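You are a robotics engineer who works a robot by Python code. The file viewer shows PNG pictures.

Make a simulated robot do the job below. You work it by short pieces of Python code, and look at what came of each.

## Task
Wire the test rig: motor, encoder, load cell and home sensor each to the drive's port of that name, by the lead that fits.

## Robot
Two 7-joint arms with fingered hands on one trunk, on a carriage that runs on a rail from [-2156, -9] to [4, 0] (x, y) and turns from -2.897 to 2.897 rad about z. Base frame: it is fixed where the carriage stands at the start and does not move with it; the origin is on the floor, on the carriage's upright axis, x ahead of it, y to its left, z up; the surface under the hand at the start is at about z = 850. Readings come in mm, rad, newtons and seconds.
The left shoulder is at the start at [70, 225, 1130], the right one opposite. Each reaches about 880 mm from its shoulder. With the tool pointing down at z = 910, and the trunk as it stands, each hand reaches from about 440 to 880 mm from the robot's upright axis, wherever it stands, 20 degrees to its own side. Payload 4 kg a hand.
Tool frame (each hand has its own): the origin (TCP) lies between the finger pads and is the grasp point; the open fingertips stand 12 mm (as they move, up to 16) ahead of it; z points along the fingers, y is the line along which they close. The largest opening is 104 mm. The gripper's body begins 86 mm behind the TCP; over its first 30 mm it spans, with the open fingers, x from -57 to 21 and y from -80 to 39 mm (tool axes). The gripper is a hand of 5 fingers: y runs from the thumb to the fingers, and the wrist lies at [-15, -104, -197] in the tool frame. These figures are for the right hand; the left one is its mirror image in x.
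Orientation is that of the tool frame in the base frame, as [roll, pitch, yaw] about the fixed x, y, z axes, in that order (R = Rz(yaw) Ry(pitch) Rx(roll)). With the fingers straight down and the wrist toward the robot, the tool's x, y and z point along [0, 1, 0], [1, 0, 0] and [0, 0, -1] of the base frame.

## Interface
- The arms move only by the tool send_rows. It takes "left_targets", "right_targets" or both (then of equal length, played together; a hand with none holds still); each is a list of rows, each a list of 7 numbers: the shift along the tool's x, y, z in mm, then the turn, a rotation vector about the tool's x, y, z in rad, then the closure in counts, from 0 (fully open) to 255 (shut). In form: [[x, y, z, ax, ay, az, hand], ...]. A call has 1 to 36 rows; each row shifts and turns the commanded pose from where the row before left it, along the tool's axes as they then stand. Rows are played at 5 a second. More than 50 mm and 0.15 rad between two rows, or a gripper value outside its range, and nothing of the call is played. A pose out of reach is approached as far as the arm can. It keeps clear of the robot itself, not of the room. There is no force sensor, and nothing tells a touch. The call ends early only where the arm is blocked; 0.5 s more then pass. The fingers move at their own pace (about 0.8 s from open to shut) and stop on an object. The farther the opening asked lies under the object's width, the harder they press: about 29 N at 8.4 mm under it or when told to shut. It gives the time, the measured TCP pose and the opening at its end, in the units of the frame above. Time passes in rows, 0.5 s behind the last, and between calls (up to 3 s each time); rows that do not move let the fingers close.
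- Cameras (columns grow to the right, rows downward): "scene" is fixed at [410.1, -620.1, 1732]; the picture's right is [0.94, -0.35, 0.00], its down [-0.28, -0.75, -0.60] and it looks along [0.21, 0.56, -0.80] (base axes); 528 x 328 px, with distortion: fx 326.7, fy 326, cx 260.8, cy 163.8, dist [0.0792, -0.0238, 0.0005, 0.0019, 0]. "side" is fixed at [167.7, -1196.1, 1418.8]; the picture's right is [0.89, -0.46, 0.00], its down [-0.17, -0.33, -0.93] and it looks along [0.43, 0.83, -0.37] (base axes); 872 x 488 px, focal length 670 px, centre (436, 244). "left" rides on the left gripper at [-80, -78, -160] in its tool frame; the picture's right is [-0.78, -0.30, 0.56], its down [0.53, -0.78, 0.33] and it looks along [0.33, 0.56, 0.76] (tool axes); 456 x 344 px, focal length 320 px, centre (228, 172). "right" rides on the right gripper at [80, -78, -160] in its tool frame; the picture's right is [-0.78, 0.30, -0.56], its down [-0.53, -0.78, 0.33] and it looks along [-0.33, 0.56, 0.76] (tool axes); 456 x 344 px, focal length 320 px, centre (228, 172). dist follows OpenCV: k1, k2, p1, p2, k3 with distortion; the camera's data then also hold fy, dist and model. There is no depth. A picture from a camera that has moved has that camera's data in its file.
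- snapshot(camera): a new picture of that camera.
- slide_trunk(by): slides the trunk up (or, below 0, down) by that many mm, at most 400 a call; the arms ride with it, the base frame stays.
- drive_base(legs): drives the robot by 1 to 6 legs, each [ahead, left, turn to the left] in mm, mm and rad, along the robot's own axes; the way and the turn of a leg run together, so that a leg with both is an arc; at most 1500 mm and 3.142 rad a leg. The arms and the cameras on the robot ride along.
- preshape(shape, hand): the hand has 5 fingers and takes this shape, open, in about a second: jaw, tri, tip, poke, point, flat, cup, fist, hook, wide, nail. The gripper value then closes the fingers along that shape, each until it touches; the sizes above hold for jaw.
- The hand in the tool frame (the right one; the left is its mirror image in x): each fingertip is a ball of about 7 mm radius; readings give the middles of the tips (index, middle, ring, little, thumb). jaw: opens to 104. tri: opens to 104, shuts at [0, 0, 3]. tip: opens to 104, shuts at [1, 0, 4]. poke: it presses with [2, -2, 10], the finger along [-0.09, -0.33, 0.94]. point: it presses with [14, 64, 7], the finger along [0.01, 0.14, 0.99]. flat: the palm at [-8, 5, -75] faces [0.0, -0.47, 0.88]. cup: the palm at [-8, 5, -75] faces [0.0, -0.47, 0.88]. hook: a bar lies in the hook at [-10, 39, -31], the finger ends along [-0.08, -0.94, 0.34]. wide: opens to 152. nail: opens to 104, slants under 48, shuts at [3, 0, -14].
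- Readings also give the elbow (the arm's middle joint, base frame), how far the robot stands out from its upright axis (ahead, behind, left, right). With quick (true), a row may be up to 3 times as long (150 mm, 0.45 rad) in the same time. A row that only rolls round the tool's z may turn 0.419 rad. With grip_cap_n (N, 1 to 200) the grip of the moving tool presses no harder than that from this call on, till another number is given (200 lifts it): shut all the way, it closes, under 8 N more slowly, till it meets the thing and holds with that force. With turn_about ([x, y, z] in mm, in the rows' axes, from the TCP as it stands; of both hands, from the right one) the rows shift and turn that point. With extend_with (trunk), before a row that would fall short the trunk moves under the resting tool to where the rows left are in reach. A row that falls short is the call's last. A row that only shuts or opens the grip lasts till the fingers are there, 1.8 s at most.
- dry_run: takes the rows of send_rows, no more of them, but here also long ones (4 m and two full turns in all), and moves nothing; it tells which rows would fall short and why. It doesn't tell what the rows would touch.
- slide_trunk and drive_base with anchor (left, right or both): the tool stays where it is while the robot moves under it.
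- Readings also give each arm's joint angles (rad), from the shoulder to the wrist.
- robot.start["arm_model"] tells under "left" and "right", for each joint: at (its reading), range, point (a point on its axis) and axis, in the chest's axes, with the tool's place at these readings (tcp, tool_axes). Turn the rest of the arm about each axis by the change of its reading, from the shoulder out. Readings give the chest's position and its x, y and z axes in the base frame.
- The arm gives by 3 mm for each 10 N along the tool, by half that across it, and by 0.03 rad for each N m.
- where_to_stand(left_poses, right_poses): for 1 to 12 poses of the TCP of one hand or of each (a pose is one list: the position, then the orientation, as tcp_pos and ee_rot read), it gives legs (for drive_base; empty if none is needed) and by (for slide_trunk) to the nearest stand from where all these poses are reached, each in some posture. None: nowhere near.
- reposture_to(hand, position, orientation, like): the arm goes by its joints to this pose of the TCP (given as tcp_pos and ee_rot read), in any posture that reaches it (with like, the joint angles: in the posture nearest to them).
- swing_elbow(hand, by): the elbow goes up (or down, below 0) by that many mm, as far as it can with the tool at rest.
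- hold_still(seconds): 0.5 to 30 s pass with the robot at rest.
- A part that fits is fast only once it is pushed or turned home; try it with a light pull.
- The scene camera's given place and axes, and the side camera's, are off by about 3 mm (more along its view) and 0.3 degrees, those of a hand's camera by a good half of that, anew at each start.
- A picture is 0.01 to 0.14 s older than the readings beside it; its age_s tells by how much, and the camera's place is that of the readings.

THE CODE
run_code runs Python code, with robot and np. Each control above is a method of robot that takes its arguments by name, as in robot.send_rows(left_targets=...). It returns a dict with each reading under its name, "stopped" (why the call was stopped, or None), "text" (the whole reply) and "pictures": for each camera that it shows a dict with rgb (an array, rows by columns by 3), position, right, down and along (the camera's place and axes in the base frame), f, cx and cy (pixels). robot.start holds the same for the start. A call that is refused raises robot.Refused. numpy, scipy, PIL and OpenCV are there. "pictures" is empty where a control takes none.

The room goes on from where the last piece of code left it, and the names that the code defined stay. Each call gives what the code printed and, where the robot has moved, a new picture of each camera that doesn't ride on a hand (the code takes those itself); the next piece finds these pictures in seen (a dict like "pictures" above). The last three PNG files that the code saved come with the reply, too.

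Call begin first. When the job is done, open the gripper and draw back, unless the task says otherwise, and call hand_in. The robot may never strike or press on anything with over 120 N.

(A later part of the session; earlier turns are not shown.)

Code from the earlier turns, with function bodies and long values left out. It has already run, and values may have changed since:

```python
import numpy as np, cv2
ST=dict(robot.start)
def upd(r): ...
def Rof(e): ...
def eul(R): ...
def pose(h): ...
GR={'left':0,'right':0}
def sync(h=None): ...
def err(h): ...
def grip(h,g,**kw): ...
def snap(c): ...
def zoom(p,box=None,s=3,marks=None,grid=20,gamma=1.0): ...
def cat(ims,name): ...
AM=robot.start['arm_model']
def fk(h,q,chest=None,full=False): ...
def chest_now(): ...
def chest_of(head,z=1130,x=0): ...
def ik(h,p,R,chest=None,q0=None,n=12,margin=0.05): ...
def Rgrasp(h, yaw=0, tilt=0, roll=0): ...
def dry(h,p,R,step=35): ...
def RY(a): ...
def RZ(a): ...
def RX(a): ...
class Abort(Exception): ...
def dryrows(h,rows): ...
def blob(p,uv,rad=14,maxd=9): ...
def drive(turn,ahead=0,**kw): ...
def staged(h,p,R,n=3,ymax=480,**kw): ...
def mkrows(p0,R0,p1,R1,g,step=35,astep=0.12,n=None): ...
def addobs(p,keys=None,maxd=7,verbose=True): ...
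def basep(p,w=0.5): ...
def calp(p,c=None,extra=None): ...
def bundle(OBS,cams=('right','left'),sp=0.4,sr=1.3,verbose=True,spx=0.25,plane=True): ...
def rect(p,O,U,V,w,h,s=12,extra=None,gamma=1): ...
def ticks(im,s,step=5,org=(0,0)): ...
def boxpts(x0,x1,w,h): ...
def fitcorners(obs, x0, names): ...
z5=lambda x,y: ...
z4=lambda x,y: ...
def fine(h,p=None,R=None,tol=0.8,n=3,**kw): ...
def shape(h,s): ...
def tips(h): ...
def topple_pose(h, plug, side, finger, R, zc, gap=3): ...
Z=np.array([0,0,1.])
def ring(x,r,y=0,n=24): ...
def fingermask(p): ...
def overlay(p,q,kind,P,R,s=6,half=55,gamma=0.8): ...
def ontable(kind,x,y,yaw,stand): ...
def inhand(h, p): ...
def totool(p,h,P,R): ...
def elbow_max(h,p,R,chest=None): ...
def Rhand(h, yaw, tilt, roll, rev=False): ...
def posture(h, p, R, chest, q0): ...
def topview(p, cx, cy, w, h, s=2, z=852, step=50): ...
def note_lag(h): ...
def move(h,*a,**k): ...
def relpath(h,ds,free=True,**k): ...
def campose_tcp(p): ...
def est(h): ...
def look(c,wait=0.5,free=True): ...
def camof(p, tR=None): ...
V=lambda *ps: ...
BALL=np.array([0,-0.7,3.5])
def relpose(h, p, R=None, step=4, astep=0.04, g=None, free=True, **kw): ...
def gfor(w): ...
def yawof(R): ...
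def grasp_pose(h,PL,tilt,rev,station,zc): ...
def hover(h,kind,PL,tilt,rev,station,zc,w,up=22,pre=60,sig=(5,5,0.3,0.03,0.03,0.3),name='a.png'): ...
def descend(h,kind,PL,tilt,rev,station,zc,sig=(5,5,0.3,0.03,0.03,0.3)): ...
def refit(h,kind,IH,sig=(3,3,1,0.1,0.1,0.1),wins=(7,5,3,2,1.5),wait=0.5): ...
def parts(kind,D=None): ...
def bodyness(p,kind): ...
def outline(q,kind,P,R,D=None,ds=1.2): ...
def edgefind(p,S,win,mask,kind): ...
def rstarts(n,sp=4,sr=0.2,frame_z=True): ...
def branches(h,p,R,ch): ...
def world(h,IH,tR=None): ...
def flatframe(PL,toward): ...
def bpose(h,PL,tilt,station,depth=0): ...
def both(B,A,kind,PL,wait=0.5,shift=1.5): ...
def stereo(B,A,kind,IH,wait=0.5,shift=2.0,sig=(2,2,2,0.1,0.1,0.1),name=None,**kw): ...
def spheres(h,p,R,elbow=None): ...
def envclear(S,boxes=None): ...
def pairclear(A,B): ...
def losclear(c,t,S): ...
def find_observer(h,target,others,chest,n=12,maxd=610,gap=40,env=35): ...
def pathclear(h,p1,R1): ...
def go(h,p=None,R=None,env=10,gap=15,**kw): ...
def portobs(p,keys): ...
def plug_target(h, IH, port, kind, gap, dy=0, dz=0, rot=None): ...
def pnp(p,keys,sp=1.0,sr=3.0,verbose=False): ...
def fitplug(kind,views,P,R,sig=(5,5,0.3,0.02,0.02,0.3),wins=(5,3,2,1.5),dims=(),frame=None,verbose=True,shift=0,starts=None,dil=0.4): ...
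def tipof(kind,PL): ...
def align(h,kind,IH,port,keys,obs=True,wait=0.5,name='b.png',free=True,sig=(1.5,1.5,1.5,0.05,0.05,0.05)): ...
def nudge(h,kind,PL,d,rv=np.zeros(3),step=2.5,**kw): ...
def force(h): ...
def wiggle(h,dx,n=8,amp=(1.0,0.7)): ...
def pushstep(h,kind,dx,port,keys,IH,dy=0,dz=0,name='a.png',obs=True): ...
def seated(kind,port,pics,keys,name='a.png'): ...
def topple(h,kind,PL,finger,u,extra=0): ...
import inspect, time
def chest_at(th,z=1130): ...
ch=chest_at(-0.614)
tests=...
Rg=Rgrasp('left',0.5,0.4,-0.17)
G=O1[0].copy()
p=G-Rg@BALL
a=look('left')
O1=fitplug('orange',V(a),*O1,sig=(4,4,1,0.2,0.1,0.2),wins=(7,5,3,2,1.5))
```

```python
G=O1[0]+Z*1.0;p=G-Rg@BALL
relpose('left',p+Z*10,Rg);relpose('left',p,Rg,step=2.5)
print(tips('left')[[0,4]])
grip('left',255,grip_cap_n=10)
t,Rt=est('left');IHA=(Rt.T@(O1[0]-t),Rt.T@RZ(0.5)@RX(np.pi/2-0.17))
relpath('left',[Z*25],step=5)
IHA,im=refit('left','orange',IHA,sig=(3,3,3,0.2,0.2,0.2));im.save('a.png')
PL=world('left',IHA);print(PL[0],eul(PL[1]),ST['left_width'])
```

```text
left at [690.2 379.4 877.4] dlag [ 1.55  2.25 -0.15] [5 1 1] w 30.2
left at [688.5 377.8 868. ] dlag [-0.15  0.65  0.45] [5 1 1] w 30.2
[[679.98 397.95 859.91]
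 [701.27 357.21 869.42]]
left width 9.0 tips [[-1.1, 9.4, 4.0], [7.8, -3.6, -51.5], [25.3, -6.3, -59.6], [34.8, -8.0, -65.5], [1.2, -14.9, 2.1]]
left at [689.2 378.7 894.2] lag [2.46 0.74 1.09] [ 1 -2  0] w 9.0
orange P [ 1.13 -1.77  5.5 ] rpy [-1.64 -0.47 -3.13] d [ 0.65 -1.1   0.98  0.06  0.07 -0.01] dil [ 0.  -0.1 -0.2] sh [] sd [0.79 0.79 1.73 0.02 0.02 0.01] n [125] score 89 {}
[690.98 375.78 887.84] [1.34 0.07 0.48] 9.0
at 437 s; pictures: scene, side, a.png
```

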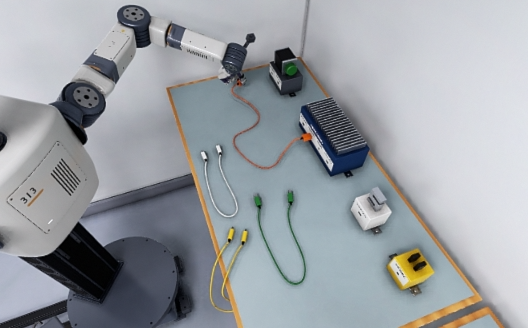

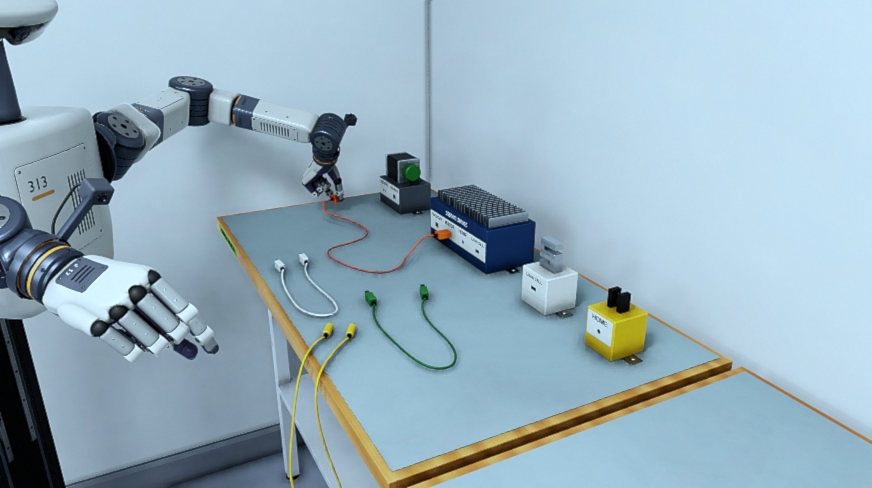

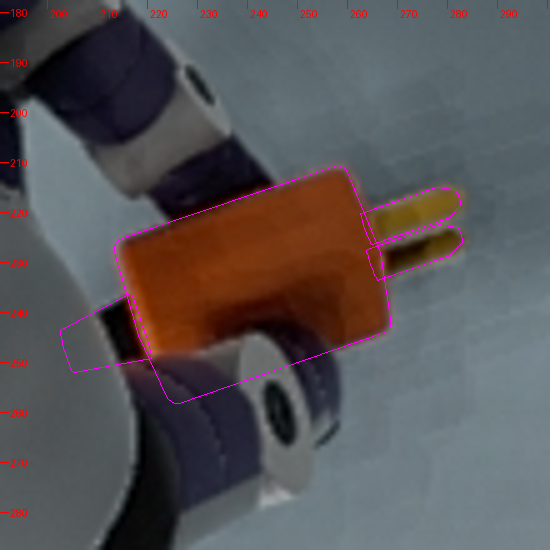

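```python
def hold_to(h,IH,P,Rp,**kw):
    R=Rp@IH[1].T;return go(h,np.array(P,float)-R@IH[0],R,**kw)
st=RX(np.pi/2-0.15)
hold_to('left',IHA,[650,400,915],RZ(0.3)@st,step=20,env=0)
hold_to('left',IHA,[600,390,915],RZ(-0.3)@st,step=20)
hold_to('left',IHA,[630,330,900],RZ(-0.95)@st,step=20)
print(np.round(ST['left_joint angles'],2))
IHA,im=refit('left','orange',IHA,sig=(3,3,3,0.2,0.2,0.2));im.save('b.png')
PL=world('left',IHA);print(PL[0],eul(PL[1]),ST['left_width'])
topview(snap('scene'),640,150,700,500,s=1.6).save('a.png')
```

```text
left at [647.2 398.9 918.7] err [-0.71 -2.77 -1.54] [-6  5  1] w 9.0 elb [321.8, 448.5, 1200.6]
left at [598.8 393.3 921. ] err [-0.41  0.74  0.76] [ 4 -3  1] w 8.8 elb [227.4, 454.9, 1262.9]
left at [631.  333.5 905.6] err [0.08 0.99 0.36] [-3 -4  0] w 8.8 elb [255.8, 444.6, 1272.4]
[ 0.72  2.21 -1.36  2.03  0.99 -0.38  1.92]
orange P [ 0.7  -1.51  6.24] rpy [-1.61 -0.49  3.1 ] d [-0.43  0.26  0.73 -0.03  0.02 -0.04] dil [ 0.1 -0.4 -0. ] sh [] sd [0.79 0.82 1.77 0.02 0.02 0.02] n [112] score 85 {}
[630.7  330.53 899.88] [ 1.43  0.02 -0.9 ] 8.8
at 443 s; pictures: scene, side, b.png, a.png
```

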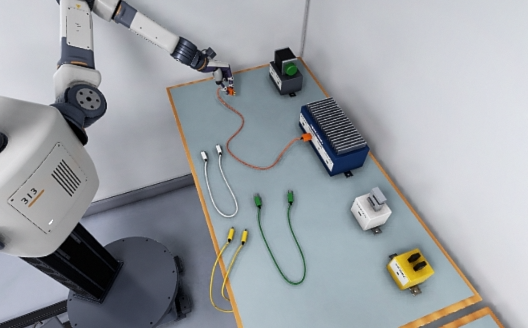

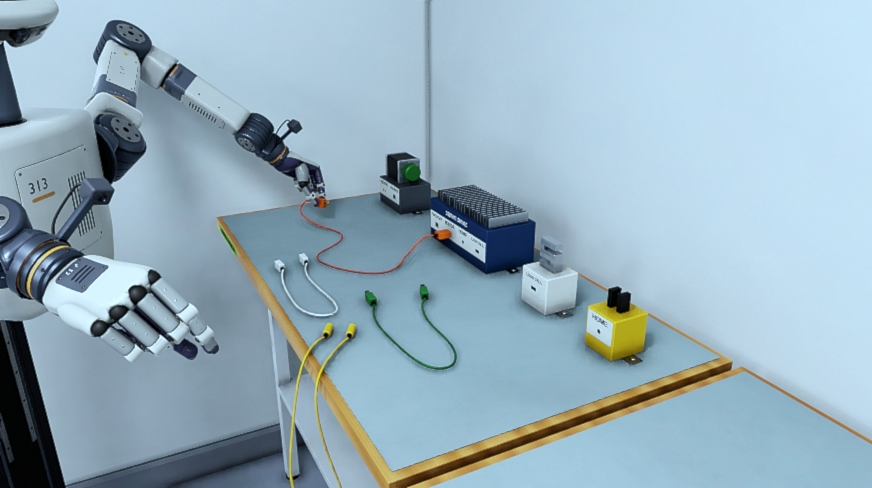

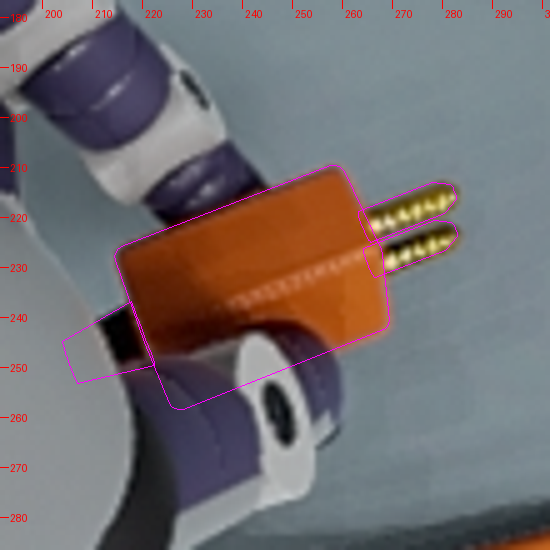

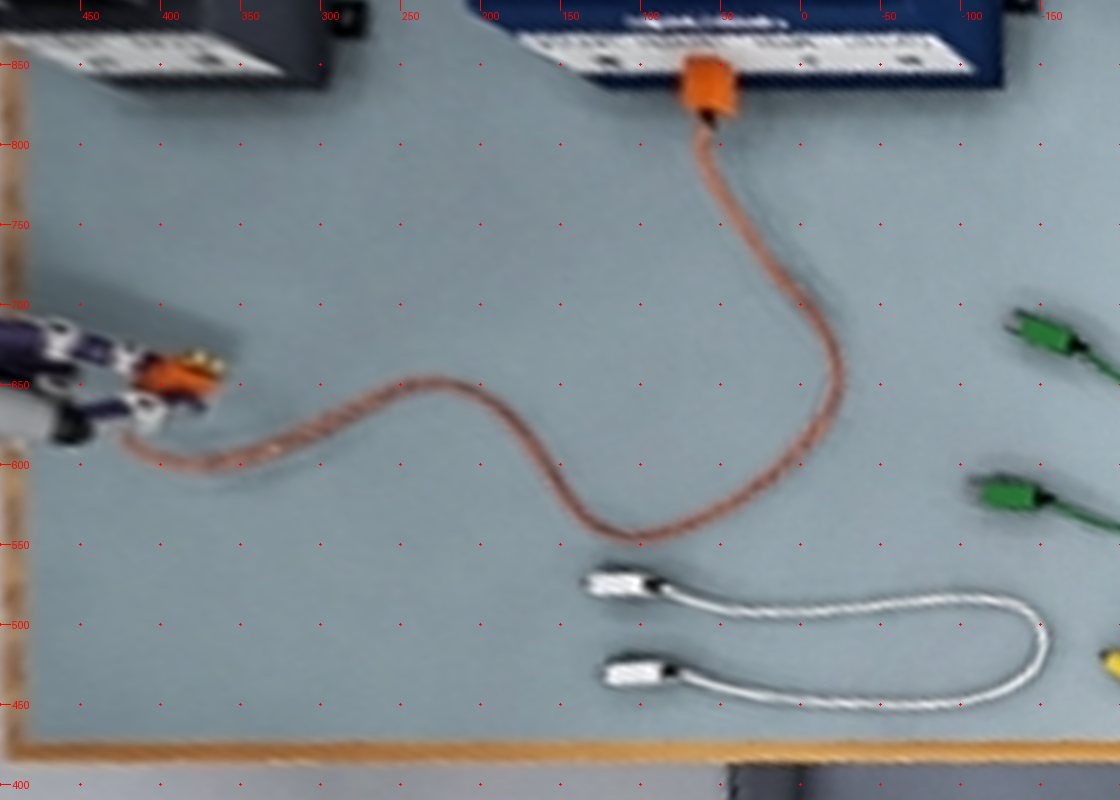

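```python
st=RX(np.pi/2-0.05)
hold_to('left',IHA,[680,290,885],RZ(-0.8)@st,step=12,env=0)
IHA,im=refit('left','orange',IHA,sig=(3,3,3,0.2,0.2,0.2));look('left',0)
Rp=RZ(-0.8)@st;R=Rp@IHA[1].T;relpose('left',np.array([680,290,863.0])-R@IHA[0],R,step=3)
print(tips('left')[[0,4]],force('left'))
grip('left',gfor(32));relpath('left',[Z*35],step=6)
a=look('left');O1=fitplug('orange',V(a),*ontable('orange',680,290,-0.7,True),sig=(8,8,1,0.4,0.1,0.5),wins=(7,5,3,2,1.5),starts=rstarts(6))
overlay(a,camof(a),'orange',*O1,half=70).save('b.png')
topview(snap('scene'),640,150,700,500,s=1.6).save('a.png')
```

```text
left at [680.  293.3 890.7] err [ 0.45  0.63 -0.16] [ 5  2 -8] w 8.7 elb [299.7, 455.9, 1211.2]
orange P [ 0.51 -1.56  6.3 ] rpy [-1.64 -0.46  3.13] d [-0.19 -0.05  0.06  0.02 -0.03  0.02] dil [ 0.1 -0.2 -0.1] sh [] sd [0.81 0.82 1.79 0.02 0.03 0.02] n [112] score 81 {}
left at [679.5 293.4 868.5] dlag [ 0.05  0.74 -0.41] [-3  1  5] w 8.7
[[688.23 297.97 865.58]
 [669.67 281.93 865.25]] [ 0.12  3.41 -1.52]
left width 35.1 tips [[0.2, 23.7, 4.5], [8.8, -3.9, -47.8], [25.4, -7.3, -56.0], [35.8, -7.8, -63.6], [0.1, -24.5, 2.8]]
left at [679.2 292.1 901.4] lag [-0.21 -0.18 -3.09] [ 1  2 -4] w 35.1
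orange P [683.4  299.28 861.15] rpy [ 1.31 -0.03 -0.84] d [ 3.4   9.28  0.4  -0.21  0.17 -0.14] dil [ 0.6 -0.2  0.1] sh [] sd [0.31 0.31 0.96 0.03 0.03 0.02] n [115] score 86 {}
at 451 s; pictures: scene, side, b.png, a.png
```

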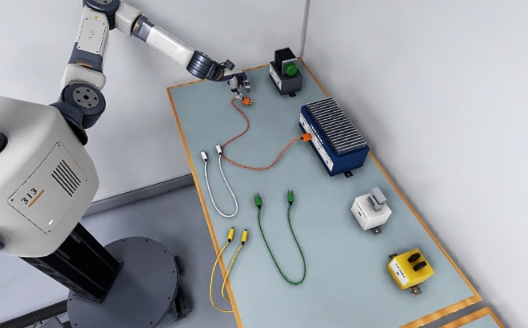

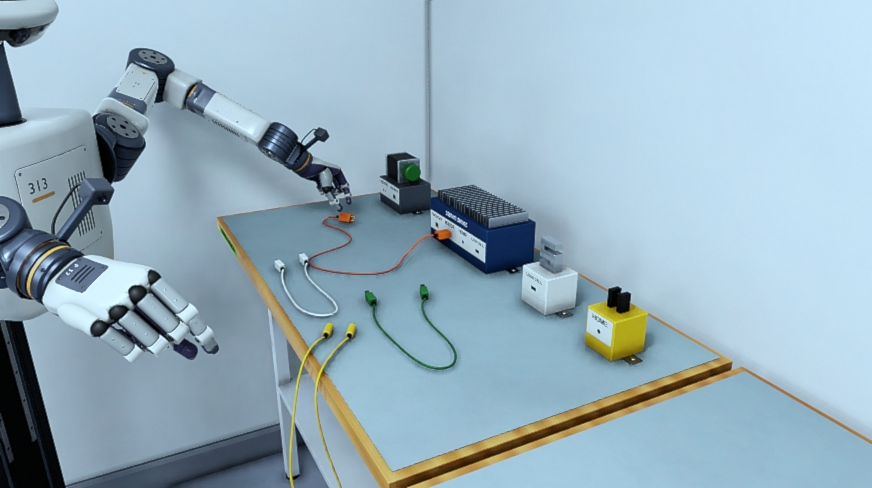

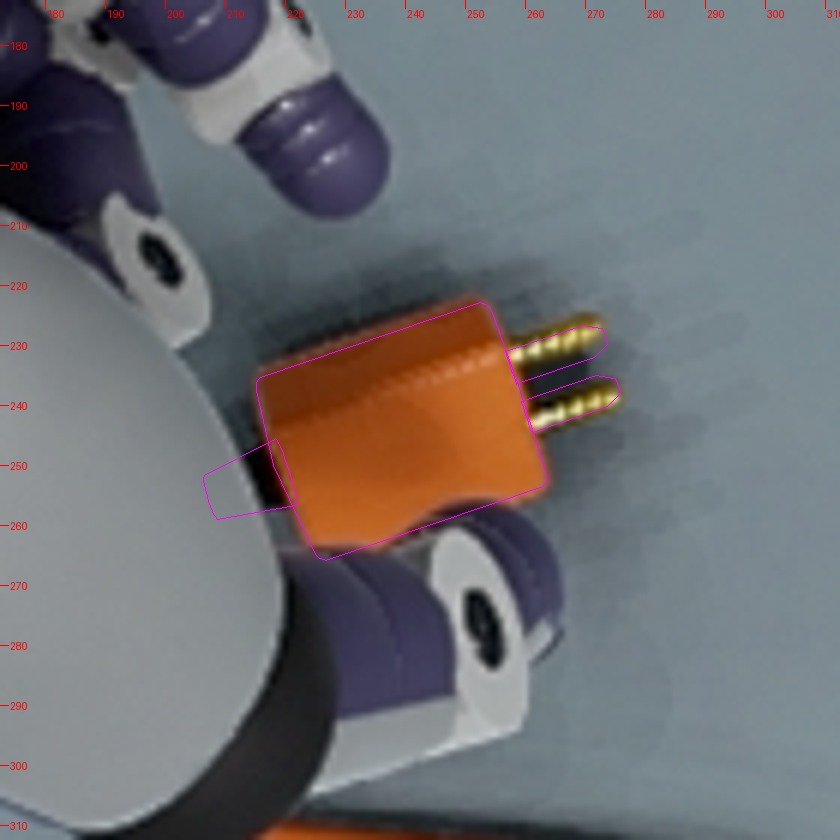

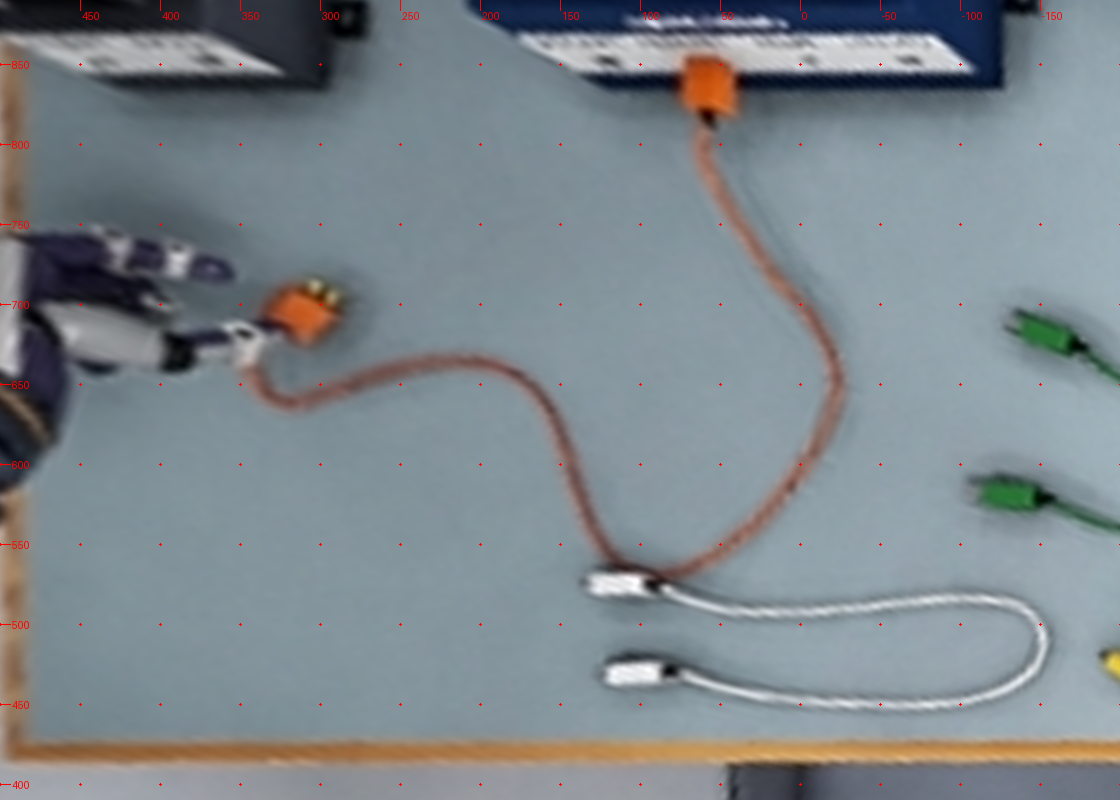

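```python
Rp=Rhand('right',-0.84,0.43,-0.15,True);pp=O1[0]+6*O1[1][:,0]
for th in (0.2,0.3,0.4,0.5):
    ch=chest_at(th,1120)
    print('heading',th,'pick d',elbow_max('right',pp,Rp,ch)[1].round(),envclear(spheres('right',pp,Rp)).round())
    for H,yw in (([640,200,975],-1.2),([660,260,975],-1.2),([680,260,975],-1.0),([640,260,975],-0.9)):
        H=np.array(H,float);RA=Rhand('right',yw,0.43,-0.7,True);RB=Rhand('left',yw,0.6,0.87)
        u=RZ(yw)[:,0];pa=H+6*u;pb=H-6.5*u
        print('  ',H,yw,'A d',elbow_max('right',pa,RA,ch)[1].round(),envclear(spheres('right',pa,RA)).round(),'B',np.round(elbow_max('left',pb,RB,ch)),'pre',np.round(elbow_max('left',pb-110*RB[:,2],RB,ch)),envclear(spheres('left',pb,RB)).round())
```

```text
heading 0.2 pick d 697.0 -4.0
   [640. 200. 975.] -1.2 A d 677.0 92.0 B [502. 416.] pre [549. 321.] 83.0
   [660. 260. 975.] -1.2 A d 725.0 70.0 B [519. 442.] pre [561. 354.] 83.0
   [680. 260. 975.] -1.0 A d 763.0 43.0 B [495. 449.] pre [540. 348.] 83.0
   [640. 260. 975.] -0.9 A d 739.0 75.0 B [500. 410.] pre [537. 305.] 83.0
heading 0.3 pick d 673.0 -4.0
   [640. 200. 975.] -1.2 A d 654.0 92.0 B [493. 439.] pre [543. 343.] 83.0
   [660. 260. 975.] -1.2 A d 701.0 70.0 B [510. 464.] pre [556. 376.] 83.0
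   [680. 260. 975.] -1.0 A d 739.0 43.0 B [485. 472.] pre [534. 371.] 83.0
   [640. 260. 975.] -0.9 A d 715.0 75.0 B [492. 433.] pre [532. 328.] 83.0
heading 0.4 pick d 650.0 -4.0
   [640. 200. 975.] -1.2 A d 631.0 92.0 B [482. 462.] pre [536. 367.] 83.0
   [660. 260. 975.] -1.2 A d 678.0 70.0 B [497. 487.] pre [549. 399.] 83.0
   [680. 260. 975.] -1.0 A d 716.0 43.0 B [472. 495.] pre [525. 394.] 83.0
   [640. 260. 975.] -0.9 A d 692.0 75.0 B [481. 455.] pre [524. 351.] 83.0
heading 0.5 pick d 627.0 -4.0
   [640. 200. 975.] -1.2 A d 608.0 92.0 B [468. 484.] pre [526. 390.] 83.0
   [660. 260. 975.] -1.2 A d 655.0 70.0 B [483. 510.] pre [538. 422.] 83.0
   [680. 260. 975.] -1.0 A d 693.0 43.0 B [457. 518.] pre [514. 418.] 83.0
   [640. 260. 975.] -0.9 A d 669.0 75.0 B [468. 478.] pre [515. 375.] 83.0
at 451 s; pictures: none, as the robot has not moved
```

```python
move('left',d=[0,0,70],step=20)
Rw=Rgrasp('left',-0.3,0.3);pw=np.array([615,440,1000.])
for th in (-0.6,-0.3,0,0.2,0.4,0.55): print(th,np.round(elbow_max('left',pw,Rw,chest_at(th))))
go('left',pw,Rw,g=gfor(36))
print(np.round(ST['left_joint angles'],2))
drive(0.6,anchor='left');print(np.round(ST['left_joint angles'],2))
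drive(0.55-ST['robot x, y, heading'][2],anchor='left');print(np.round(ST['left_joint angles'],2),eul(pose('right')[1]))
```

```text
left at [679.6 292.  975.7] err [ 0.19 -0.28  1.21] [ 0  3 -5] w 35.1 elb [274.6, 454.9, 1234.6]
-0.6 [485. 397.]
-0.3 [519. 420.]
0 [521. 468.]
0.2 [506. 510.]
0.4 [476. 556.]
0.55 [443. 591.]
left at [ 614.   443.3 1001.5] err [-1.   3.3  1.5] [-3  3  3] w 38.2 elb [218.0, 447.6, 1280.0]
[ 0.81  2.29 -1.13  1.96  1.22 -1.1   2.01]
base [-0.6, 0.3, -0.007] chest [0.4, 0.7, 1128.7] L [613.5, 446.0, 1001.0] [258.9, 489.4, 1034.2] R [511.8, -348.9, 1079.5] [94.6, -564.5, 1113.4]
[ 1.02  0.94 -0.6   1.69  0.54 -1.88  1.6 ]
base [-1.6, -4.4, 0.544] chest [-0.7, -0.2, 1128.7] L [612.1, 446.9, 1000.5] [219.7, 414.2, 1067.1] R [617.7, -25.4, 1079.6] [376.8, -430.7, 1111.5]
[ 1.35  0.09 -0.91  1.05  0.39 -1.63  1.46] [ 2.59 -0.43  1.76]
at 464 s; pictures: scene, side
```

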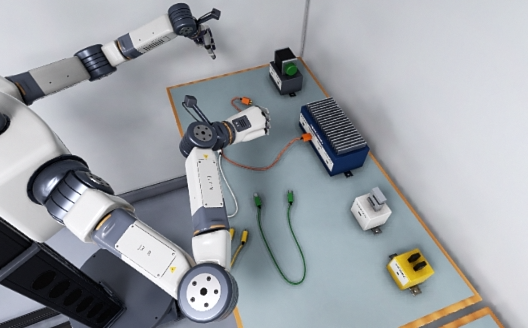

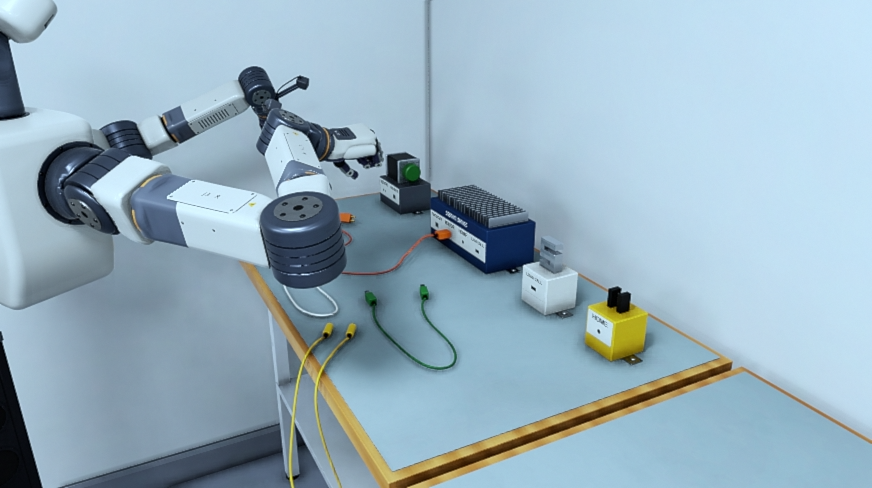

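```python
def gpose(h,PL,tilt,rev,station,roll,dz=0):
    R=Rhand(h,yawof(PL[1]),tilt,roll,rev);G=PL[0]+station*PL[1][:,0]+Z*dz
    return G-R@BALL,R
p,R=gpose('right',O1,0.43,True,6,-0.15)
go('right',[640,150,1020],Rhand('right',-1.0,0.3,-0.15,True),g=gfor(30))
print(np.round(ST['right_joint angles'],2))
go('right',p+Z*70,R);go('right',p+Z*27,R,step=12)
print(np.round(ST['right_joint angles'],2))
a=look('right');O1=fitplug('orange',V(a),*O1,sig=(5,5,1,0.2,0.1,0.2),wins=(7,5,3,2,1.5),starts=rstarts(3))
overlay(a,camof(a),'orange',*O1,half=70).save('a.png');print(tips('right')[[0,4]])
```

```text
right at [ 639.3  151.7 1020.1] err [-0.7  1.7  0.1] [-1 -4 -1] w 30.3 elb [503.1, -192.0, 1036.2]
[ 1.17  0.66 -0.66  1.59  1.1  -1.64  0.72]
right at [685.8 290.3 934.4] err [-3.44 -4.2   0.06] [2 3 4] w 30.3 elb [490.5, -62.6, 1031.5]
right at [692.5 299.3 889.7] err [ 3.26  4.8  -1.64] [2 3 4] w 30.3 elb [483.8, -57.3, 1017.9]
[ 1.19  0.26 -0.72  0.83  1.07 -1.23  0.29]
orange P [683.37 298.35 861.48] rpy [ 0.98  0.   -0.81] d [-0.03 -0.93  0.33 -0.2   0.26  0.03] dil [ 0.4 -0.7  0.1] sh [] sd [0.18 0.18 0.95 0.03 0.03 0.01] n [150] score 129 {}
[[707.74 315.74 883.15]
 [673.36 284.24 890.51]]
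at 470 s; pictures: scene, side, a.png
```

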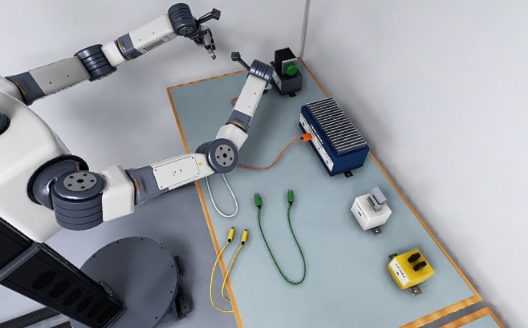

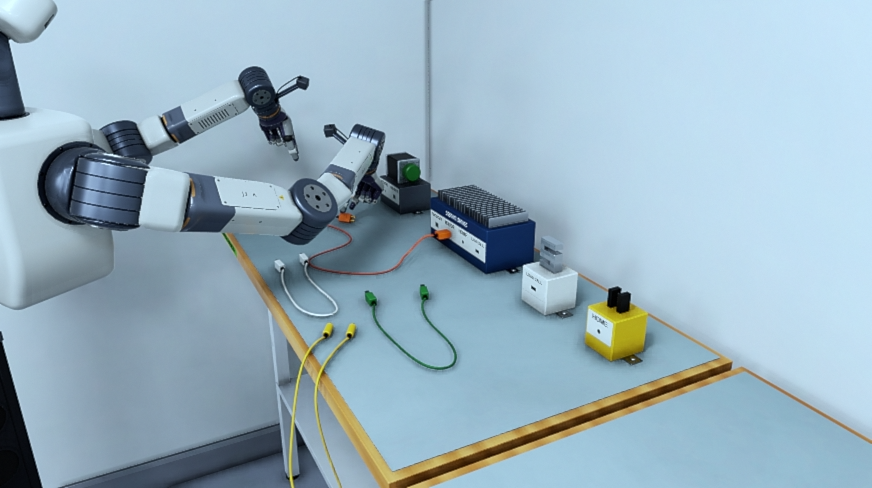

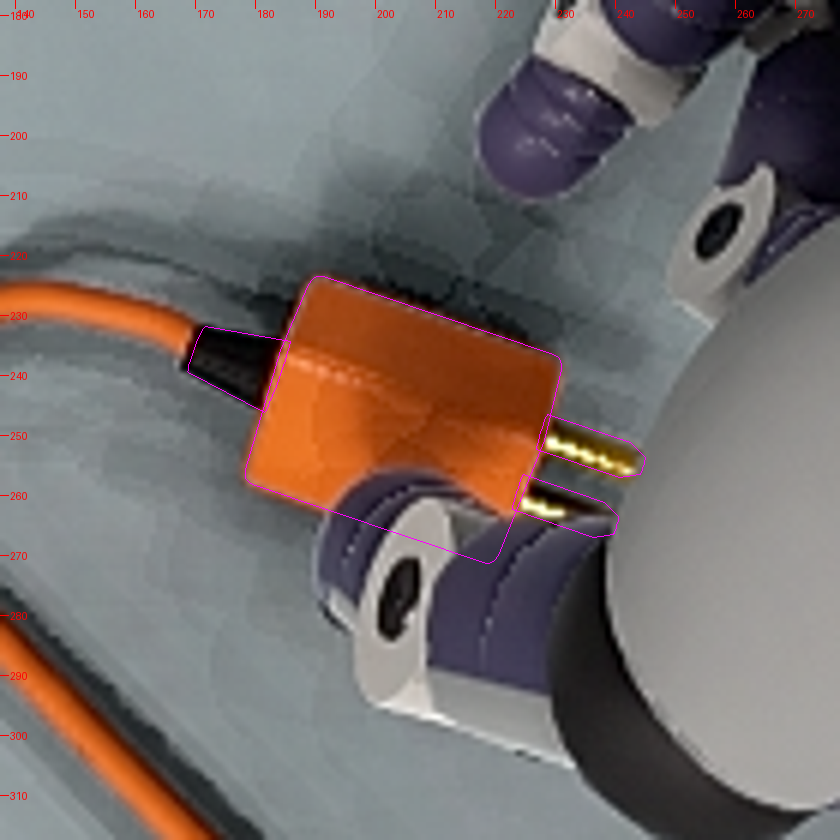

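```python
O1=(np.array([O1[0][0],O1[0][1],862.6]),O1[1])
O1=fitplug('orange',V(a),*O1,sig=(5,5,0.4,0.1,0.1,0.2))
p,R=gpose('right',O1,0.43,True,5.5,-0.25,dz=0.8)
relpose('right',p-R[:,2]*20,R,g=gfor(28));a=look('right');O1=fitplug('orange',V(a),*O1,sig=(3,3,0.4,0.1,0.1,0.2))
p,R=gpose('right',O1,0.43,True,5.5,-0.25,dz=0.8)
relpose('right',p-R[:,2]*8,R,step=3);relpose('right',p,R,step=2)
a=look('right',0);O1=fitplug('orange',V(a),*O1,sig=(3,3,0.4,0.1,0.1,0.2))
t,Rt=a['est'];print(t+np.array(ST['right_fingertips'])[[0,4]]@Rt.T,'ball in plug',O1[1].T@(t+Rt@BALL-O1[0]))
overlay(a,camof(a),'orange',*O1,half=70).save('a.png')
```

```text
orange P [683.17 298.23 862.62] rpy [ 0.95  0.01 -0.81] d [-0.2  -0.12  0.02 -0.01  0.02  0.  ] dil [ 0.2 -0.6  0. ] sh [] sd [0.13 0.14 0.4  0.03 0.03 0.01] n [149] score 133 {}
right at [699.3 290.8 885.6] dlag [ 1.24 -0.52  1.7 ] [-4  0 -4] w 28.4
orange P [683.35 297.49 862.66] rpy [ 0.98  0.01 -0.8 ] d [ 0.18 -0.74  0.04  0.02 -0.02  0.  ] dil [ 0.2 -0.6  0.1] sh [] sd [0.1  0.12 0.4  0.02 0.02 0.  ] n [184] score 160 {}
right at [694.  291.2 873.7] dlag [ 1.15 -1.15  0.33] [-4 -2 -9] w 28.4
right at [690.2 293.1 867.2] dlag [ 0.97 -0.4   0.88] [-6 -2  1] w 30.8
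orange P [682.65 297.59 862.7 ] rpy [ 0.98  0.01 -0.81] d [-0.7   0.1   0.04  0.    0.   -0.01] dil [ 0.2 -0.5  0. ] sh [] sd [0.09 0.09 0.39 0.02 0.02 0.  ] n [207] score 169 {}
[[702.32 307.8  857.52]
 [671.63 278.35 869.61]] ball in plug [6.44 1.36 0.29]
at 475 s; pictures: scene, side, a.png
```

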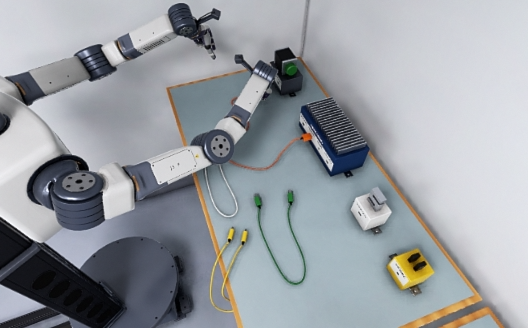

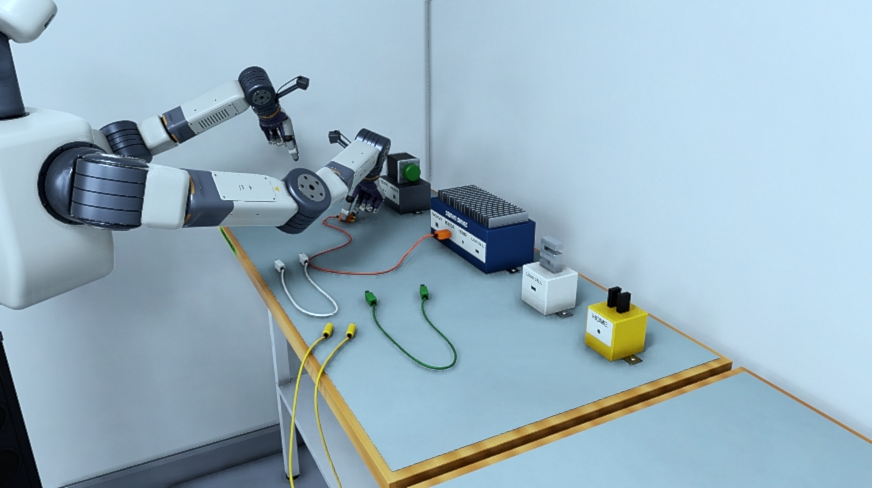

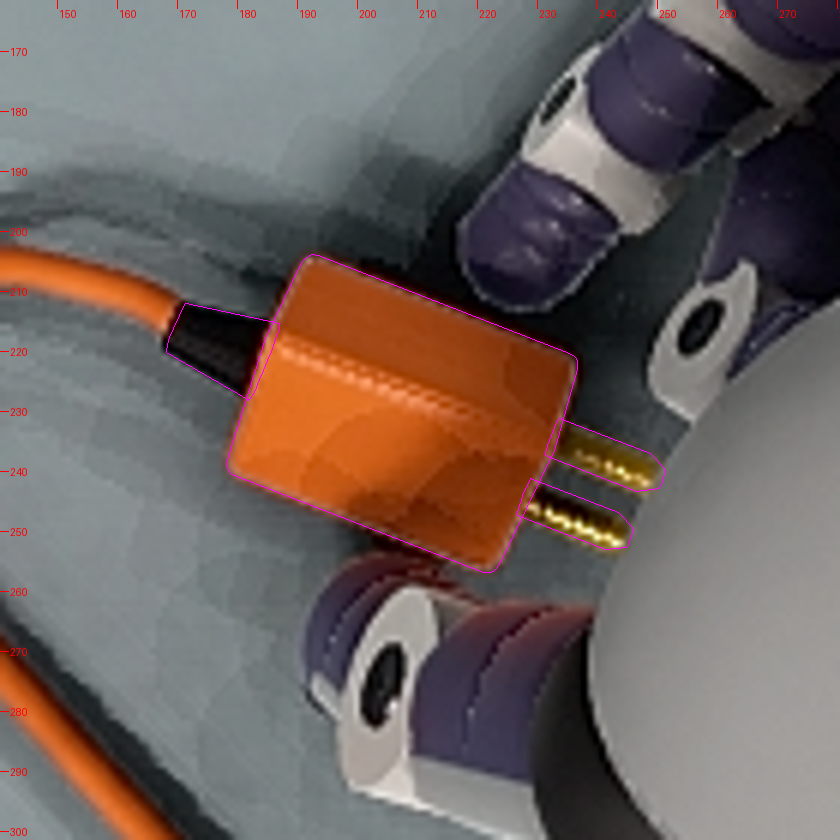

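```python
grip('right',255,grip_cap_n=10)
t,Rt=est('right');IHA=(Rt.T@(O1[0]-t),Rt.T@RZ(-0.81)@RX(np.pi/2-0.3))
relpath('right',[Z*25],step=5)
IHA,im=refit('right','orange',IHA,sig=(3,3,3,0.2,0.2,0.2));im.save('a.png')
PL=world('right',IHA);print(PL[0],eul(PL[1]),ST['right_width'],'ball in plug',IHA[1].T@(BALL-IHA[0]))
```

```text
right width 11.5 tips [[0.7, 12.5, 3.6], [-9.4, -3.5, -52.6], [-25.2, -6.9, -61.3], [-36.4, -6.9, -66.5], [0.2, -12.4, 2.4]]
right at [690.7 291.7 890.6] lag [ 4.94  1.61 -0.66] [-7 -1 -1] w 11.4
orange P [5.27 0.98 6.83] rpy [-1.79  0.4   3.08] d [-0.07  1.84 -0.52  0.16  0.03  0.01] dil [ 0.1 -0.4  0.1] sh [] sd [0.73 0.75 1.59 0.02 0.02 0.01] n [170] score 137 {}
[684.35 298.51 887.52] [ 1.12  0.04 -0.76] 11.4 ball in plug [6.06 0.63 2.16]
at 479 s; pictures: scene, side, a.png
```

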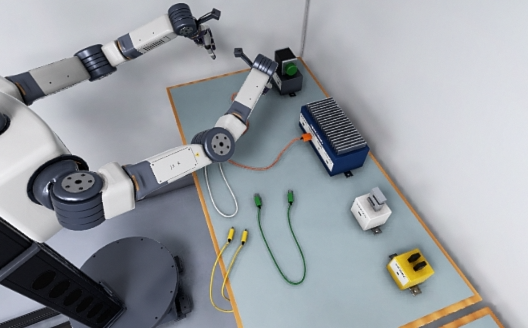

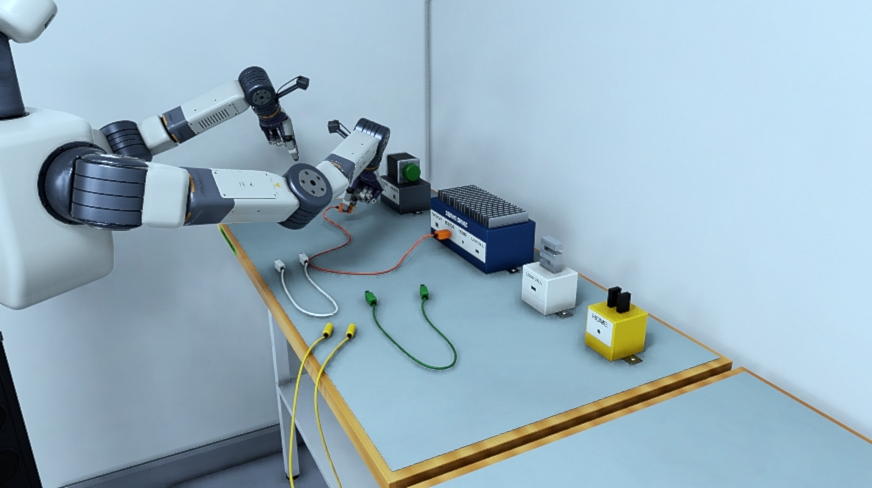

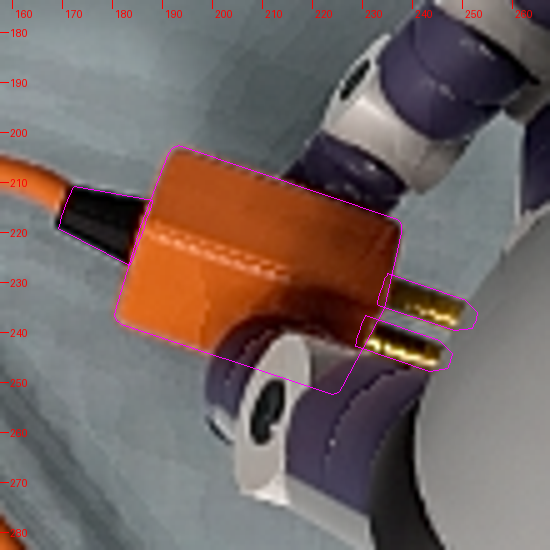

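```python
yw=-1.15;H=np.array([640,200,975.])
RA=Rhand('right',yw,0.43,-0.6,True)
pa=H-RA@IHA[0]
PLp=flatframe(world('right',IHA,(pa,RA)),-Rhand('left',yw,0.6,0.8)[:,2]);print(eul(PLp[1]))
def pairdetail(A,B,skip=2):
    D=np.linalg.norm(A[:,None,:3]-B[None,:,:3],axis=2)-A[:,None,3]-B[None,:,3]
    D[:skip,:skip]=99;idx=np.dstack(np.unravel_index(np.argsort(D.ravel()),D.shape))[0][:6]
    return [(int(i),int(j),round(float(D[i,j]),1)) for i,j in idx]
pb,RB=bpose('left',PLp,0.6,-6.5)
print('now',pairdetail(spheres('right',pa,RA),spheres('left',pb,RB)),elbow_max('left',pb,RB),elbow_max('left',pb-100*RB[:,2],RB),elbow_max('right',pa,RA))
RA0=Rhand('right',yw,0.43,-0.7,True);RB0=Rhand('left',yw,0.6,0.87);u=RZ(yw)[:,0]
print('proven',pairdetail(spheres('right',H+6*u-RA0@BALL,RA0),spheres('left',H-6.5*u-RB0@BALL,RB0)))
for tb in (0.7,0.8):
    pb_,RB_=bpose('left',PLp,tb,-6.5);print(tb,pairdetail(spheres('right',pa,RA),spheres('left',pb_,RB_)))
move('right',d=[-10,-10,45],step=15)
go('right',pa,RA,step=20)
IHA,im=refit('right','orange',IHA);im.save('a.png');print(np.round(ST['right_joint angles'],2),'ball in plug',IHA[1].T@(BALL-IHA[0]))
```

```text
[ 0.77  0.06 -1.13]
now [(2, 0, 7.8), (1, 3, 11.1), (3, 2, 11.2), (1, 2, 13.5), (3, 0, 13.9), (0, 2, 21.0)] (np.float64(455.78825854920274), np.float64(488.7945720386227)) (np.float64(505.76199359038594), np.float64(405.87886740329344)) (np.float64(120.48914614863332), np.float64(584.4278290139875))
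proven [(3, 2, 9.7), (3, 0, 10.5), (2, 0, 11.2), (1, 2, 12.3), (1, 3, 13.2), (3, 4, 22.7)]
0.7 [(2, 0, 7.8), (1, 3, 12.3), (3, 2, 12.9), (3, 0, 13.9), (1, 2, 14.5), (0, 2, 21.1)]
0.8 [(2, 0, 7.8), (1, 3, 13.5), (3, 0, 14.0), (3, 2, 14.6), (1, 2, 15.5), (0, 2, 21.1)]
right at [675.3 280.1 937.7] err [-0.46  0.01  1.44] [ 8  5 -2] w 9.6 elb [494.2, -62.1, 1043.3]
right at [643.6 194.1 977.7] err [-0.85  0.48 -1.17] [-1 -4 -5] w 9.6 elb [504.7, -116.1, 1045.9]
orange P [5.85 1.21 6.72] rpy [-1.75  0.4   3.14] d [ 0.57  0.23 -0.12 -0.04 -0.01  0.04] dil [-0.1 -0.6  0.1] sh [] sd [0.46 0.42 0.89 0.02 0.03 0.01] n [165] score 137 {}
[ 1.26  0.45 -0.7   1.11  1.18 -1.78  0.85] ball in plug [6.64 0.33 2.01]
at 483 s; pictures: scene, side, a.png
```

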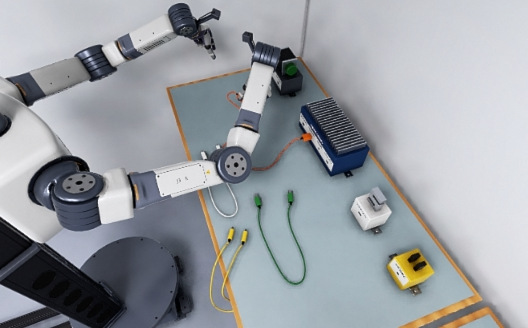

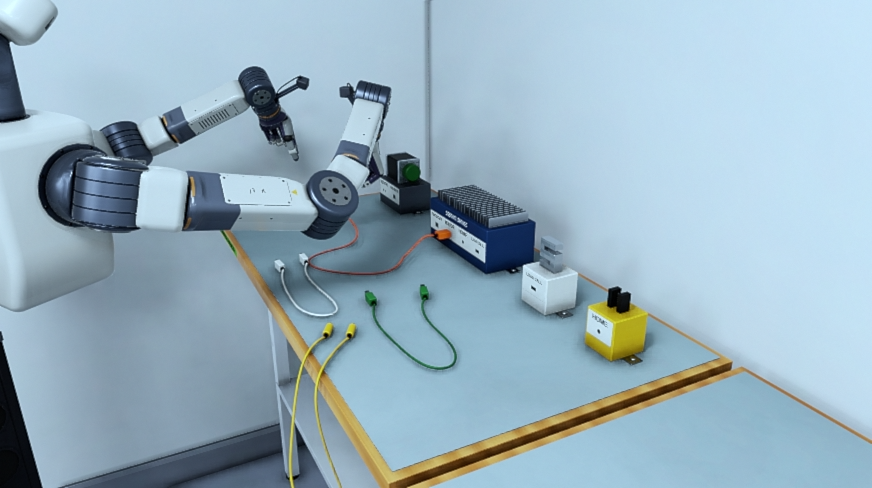

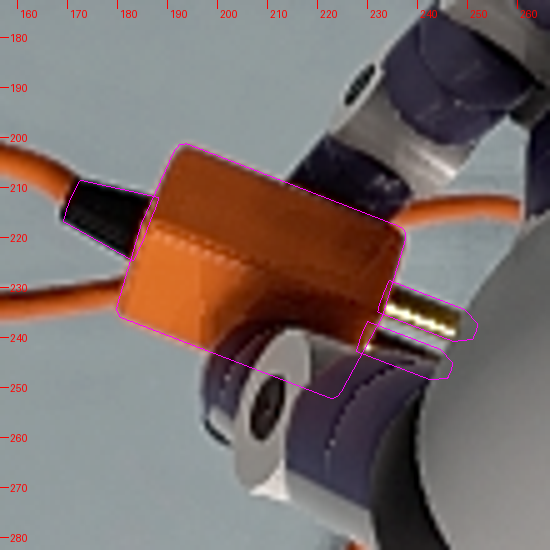

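```python
look('right')
PL=flatframe(world('right',IHA),-Rhand('left',yw,0.6,0.8)[:,2]);print(PL[0],eul(PL[1]))
pb,RB=bpose('left',PL,0.6,-6.5)
go('left',pb-100*RB[:,2],RB,g=gfor(36),step=25);print(np.round(ST['left_joint angles'],2))
go('left',pb-45*RB[:,2],RB,step=12,gap=5)
PL,IHB,a,b=both('left','right','orange',PL)
cat([overlay(a,camof(a),'orange',*PL,half=70,s=5),overlay(b,camof(b),'orange',*PL,half=70,s=5)],'a.png')
```

```text
[637.98 200.4  974.2 ] [ 0.8   0.02 -1.17]
left at [ 555.4  235.4 1035.6] err [-1.87  0.35 -0.24] [ 4  0 -8] w 38.2 elb [107.9, 472.9, 963.3]
[ 0.99  0.41 -1.08  1.95  0.03 -0.8   1.36]
left at [ 600.8  219.3 1002.8] err [ 1.75 -0.61 -0.63] [5 0 1] w 38.2 elb [135.2, 439.7, 944.5]
orange P [637.79 200.74 975.01] rpy [ 0.81  0.03 -1.15] d [-0.19  0.34  0.8   0.01 -0.01  0.02] dil [-0.1 -0.3 -0.1 -0.2 -0.6  0. ] sh [0.8 1.1] sd [0.74 0.22 0.34 0.01 0.01 0.  ] n [122, 173] score 244 {}
ball in plug frame [-30.93   0.48  34.81]
at 488 s; pictures: scene, side, a.png
```

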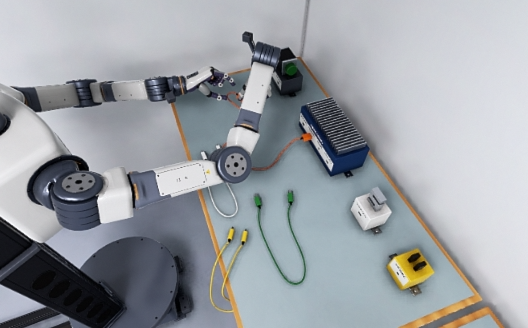

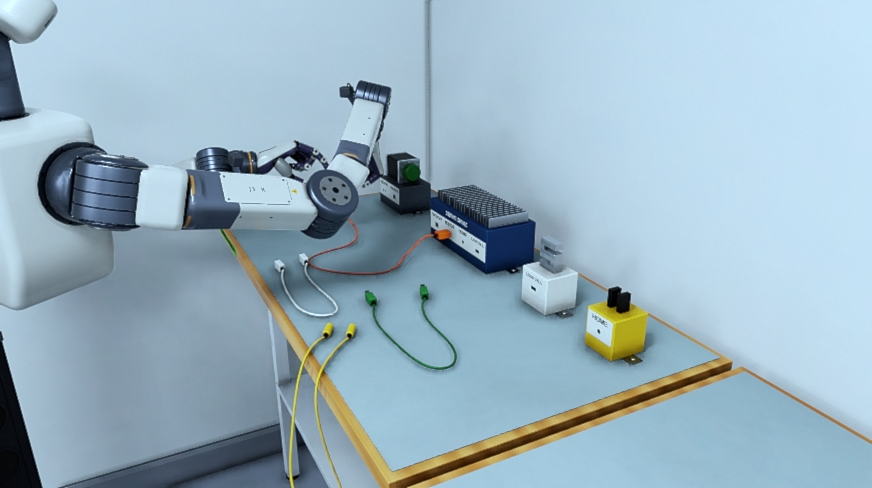

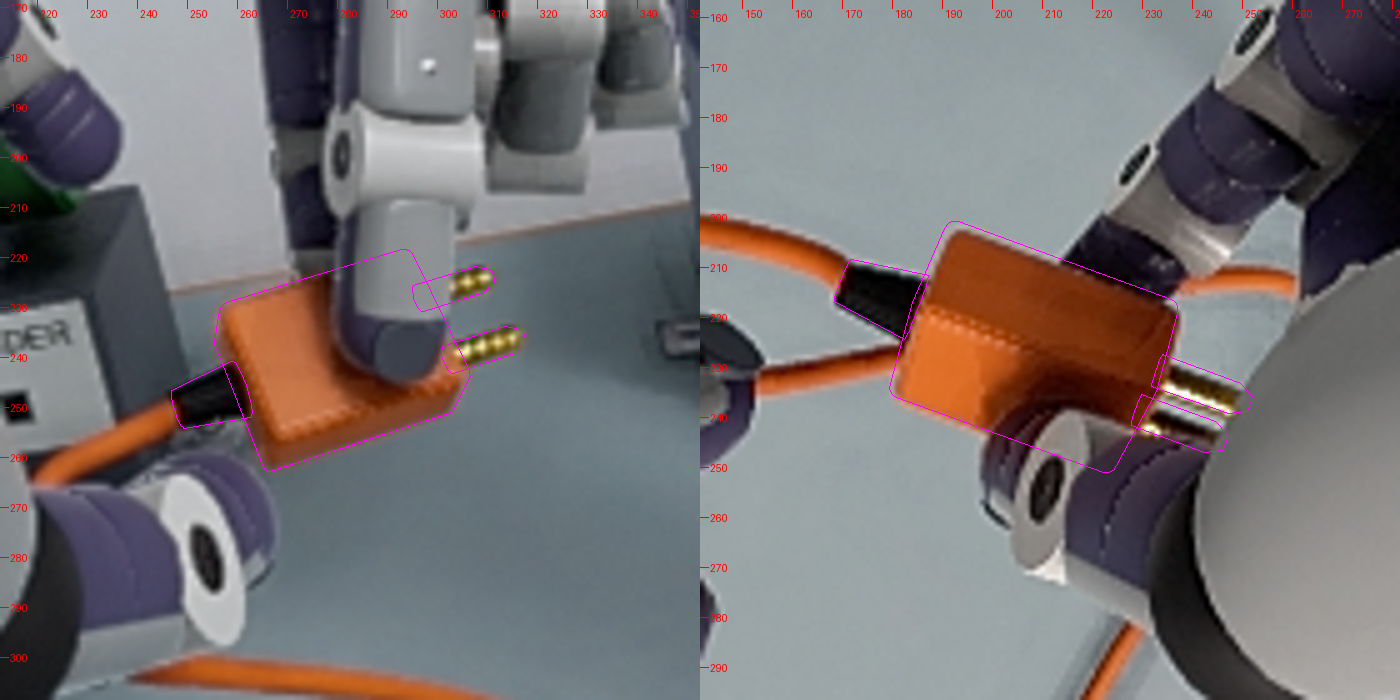

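```python
def approach(B,A,kind,PL,tb=0.6,stn=-6.5,steps=(20,4),depth=0):
    for d in steps:
        pb,RB=bpose(B,PL,tb,stn,depth);relpose(B,pb-d*RB[:,2],RB,step=4)
        PL,IHB,a,b=both(B,A,kind,PL)
    pb,RB=bpose(B,PL,tb,stn,depth);relpose(B,pb,RB,step=2)
    PL,IHB,a,b=both(B,A,kind,PL)
    cat([overlay(a,camof(a),kind,*PL,half=70,s=5),overlay(b,camof(b),kind,*PL,half=70,s=5)],'a.png')
    return PL,IHB
PL,IHB=approach('left','right','orange',PL)
print(np.linalg.norm(tips('left')[[0,4]][:,None]-tips('right')[[0,4]][None],axis=2))
```

```text
left at [617.1 212.8 991. ] dlag [-0.4   0.    1.49] [-10   2   0] w 38.2
orange P [637.17 200.34 973.92] rpy [ 0.88  0.05 -1.13] d [-0.62 -0.4  -1.09  0.04 -0.05  0.01] dil [ 0.1 -0.4 -0.1  0.3 -0.5  0. ] sh [0.7 0.6] sd [0.73 0.21 0.31 0.01 0.02 0.01] n [133, 135] score 202 {}
ball in plug frame [-18.53   2.71  16.63]
left at [628.9 207.2 979. ] dlag [ 0.1  -0.83  0.09] [-1 -2  1] w 38.2
orange P [637.13 200.95 975.15] rpy [ 0.83  0.03 -1.14] d [-0.04  0.61  1.23 -0.03  0.04 -0.01] dil [-0.2 -0.1 -0.   0.2 -0.4  0. ] sh [1.3 1.2] sd [0.73 0.22 0.24 0.01 0.03 0.01] n [156, 86] score 182 {}
ball in plug frame [-7.99 -1.07  2.69]
left at [631.3 208.3 979. ] dlag [-0.83  0.42  1.11] [-2  2  6] w 38.2
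orange P [637.14 200.54 974.99] rpy [ 0.84  0.04 -1.13] d [ 0.01 -0.4  -0.16  0.01 -0.01  0.01] dil [-0.2 -0.2 -0.1  0.2 -0.5 -0. ] sh [0.9 1.1] sd [0.72 0.22 0.27 0.01 0.02 0.01] n [155, 109] score 197 {}
ball in plug frame [-6.97  0.33  0.12]
[[31.29 31.65]
 [36.15 30.89]]
at 494 s; pictures: scene, side, a.png
```

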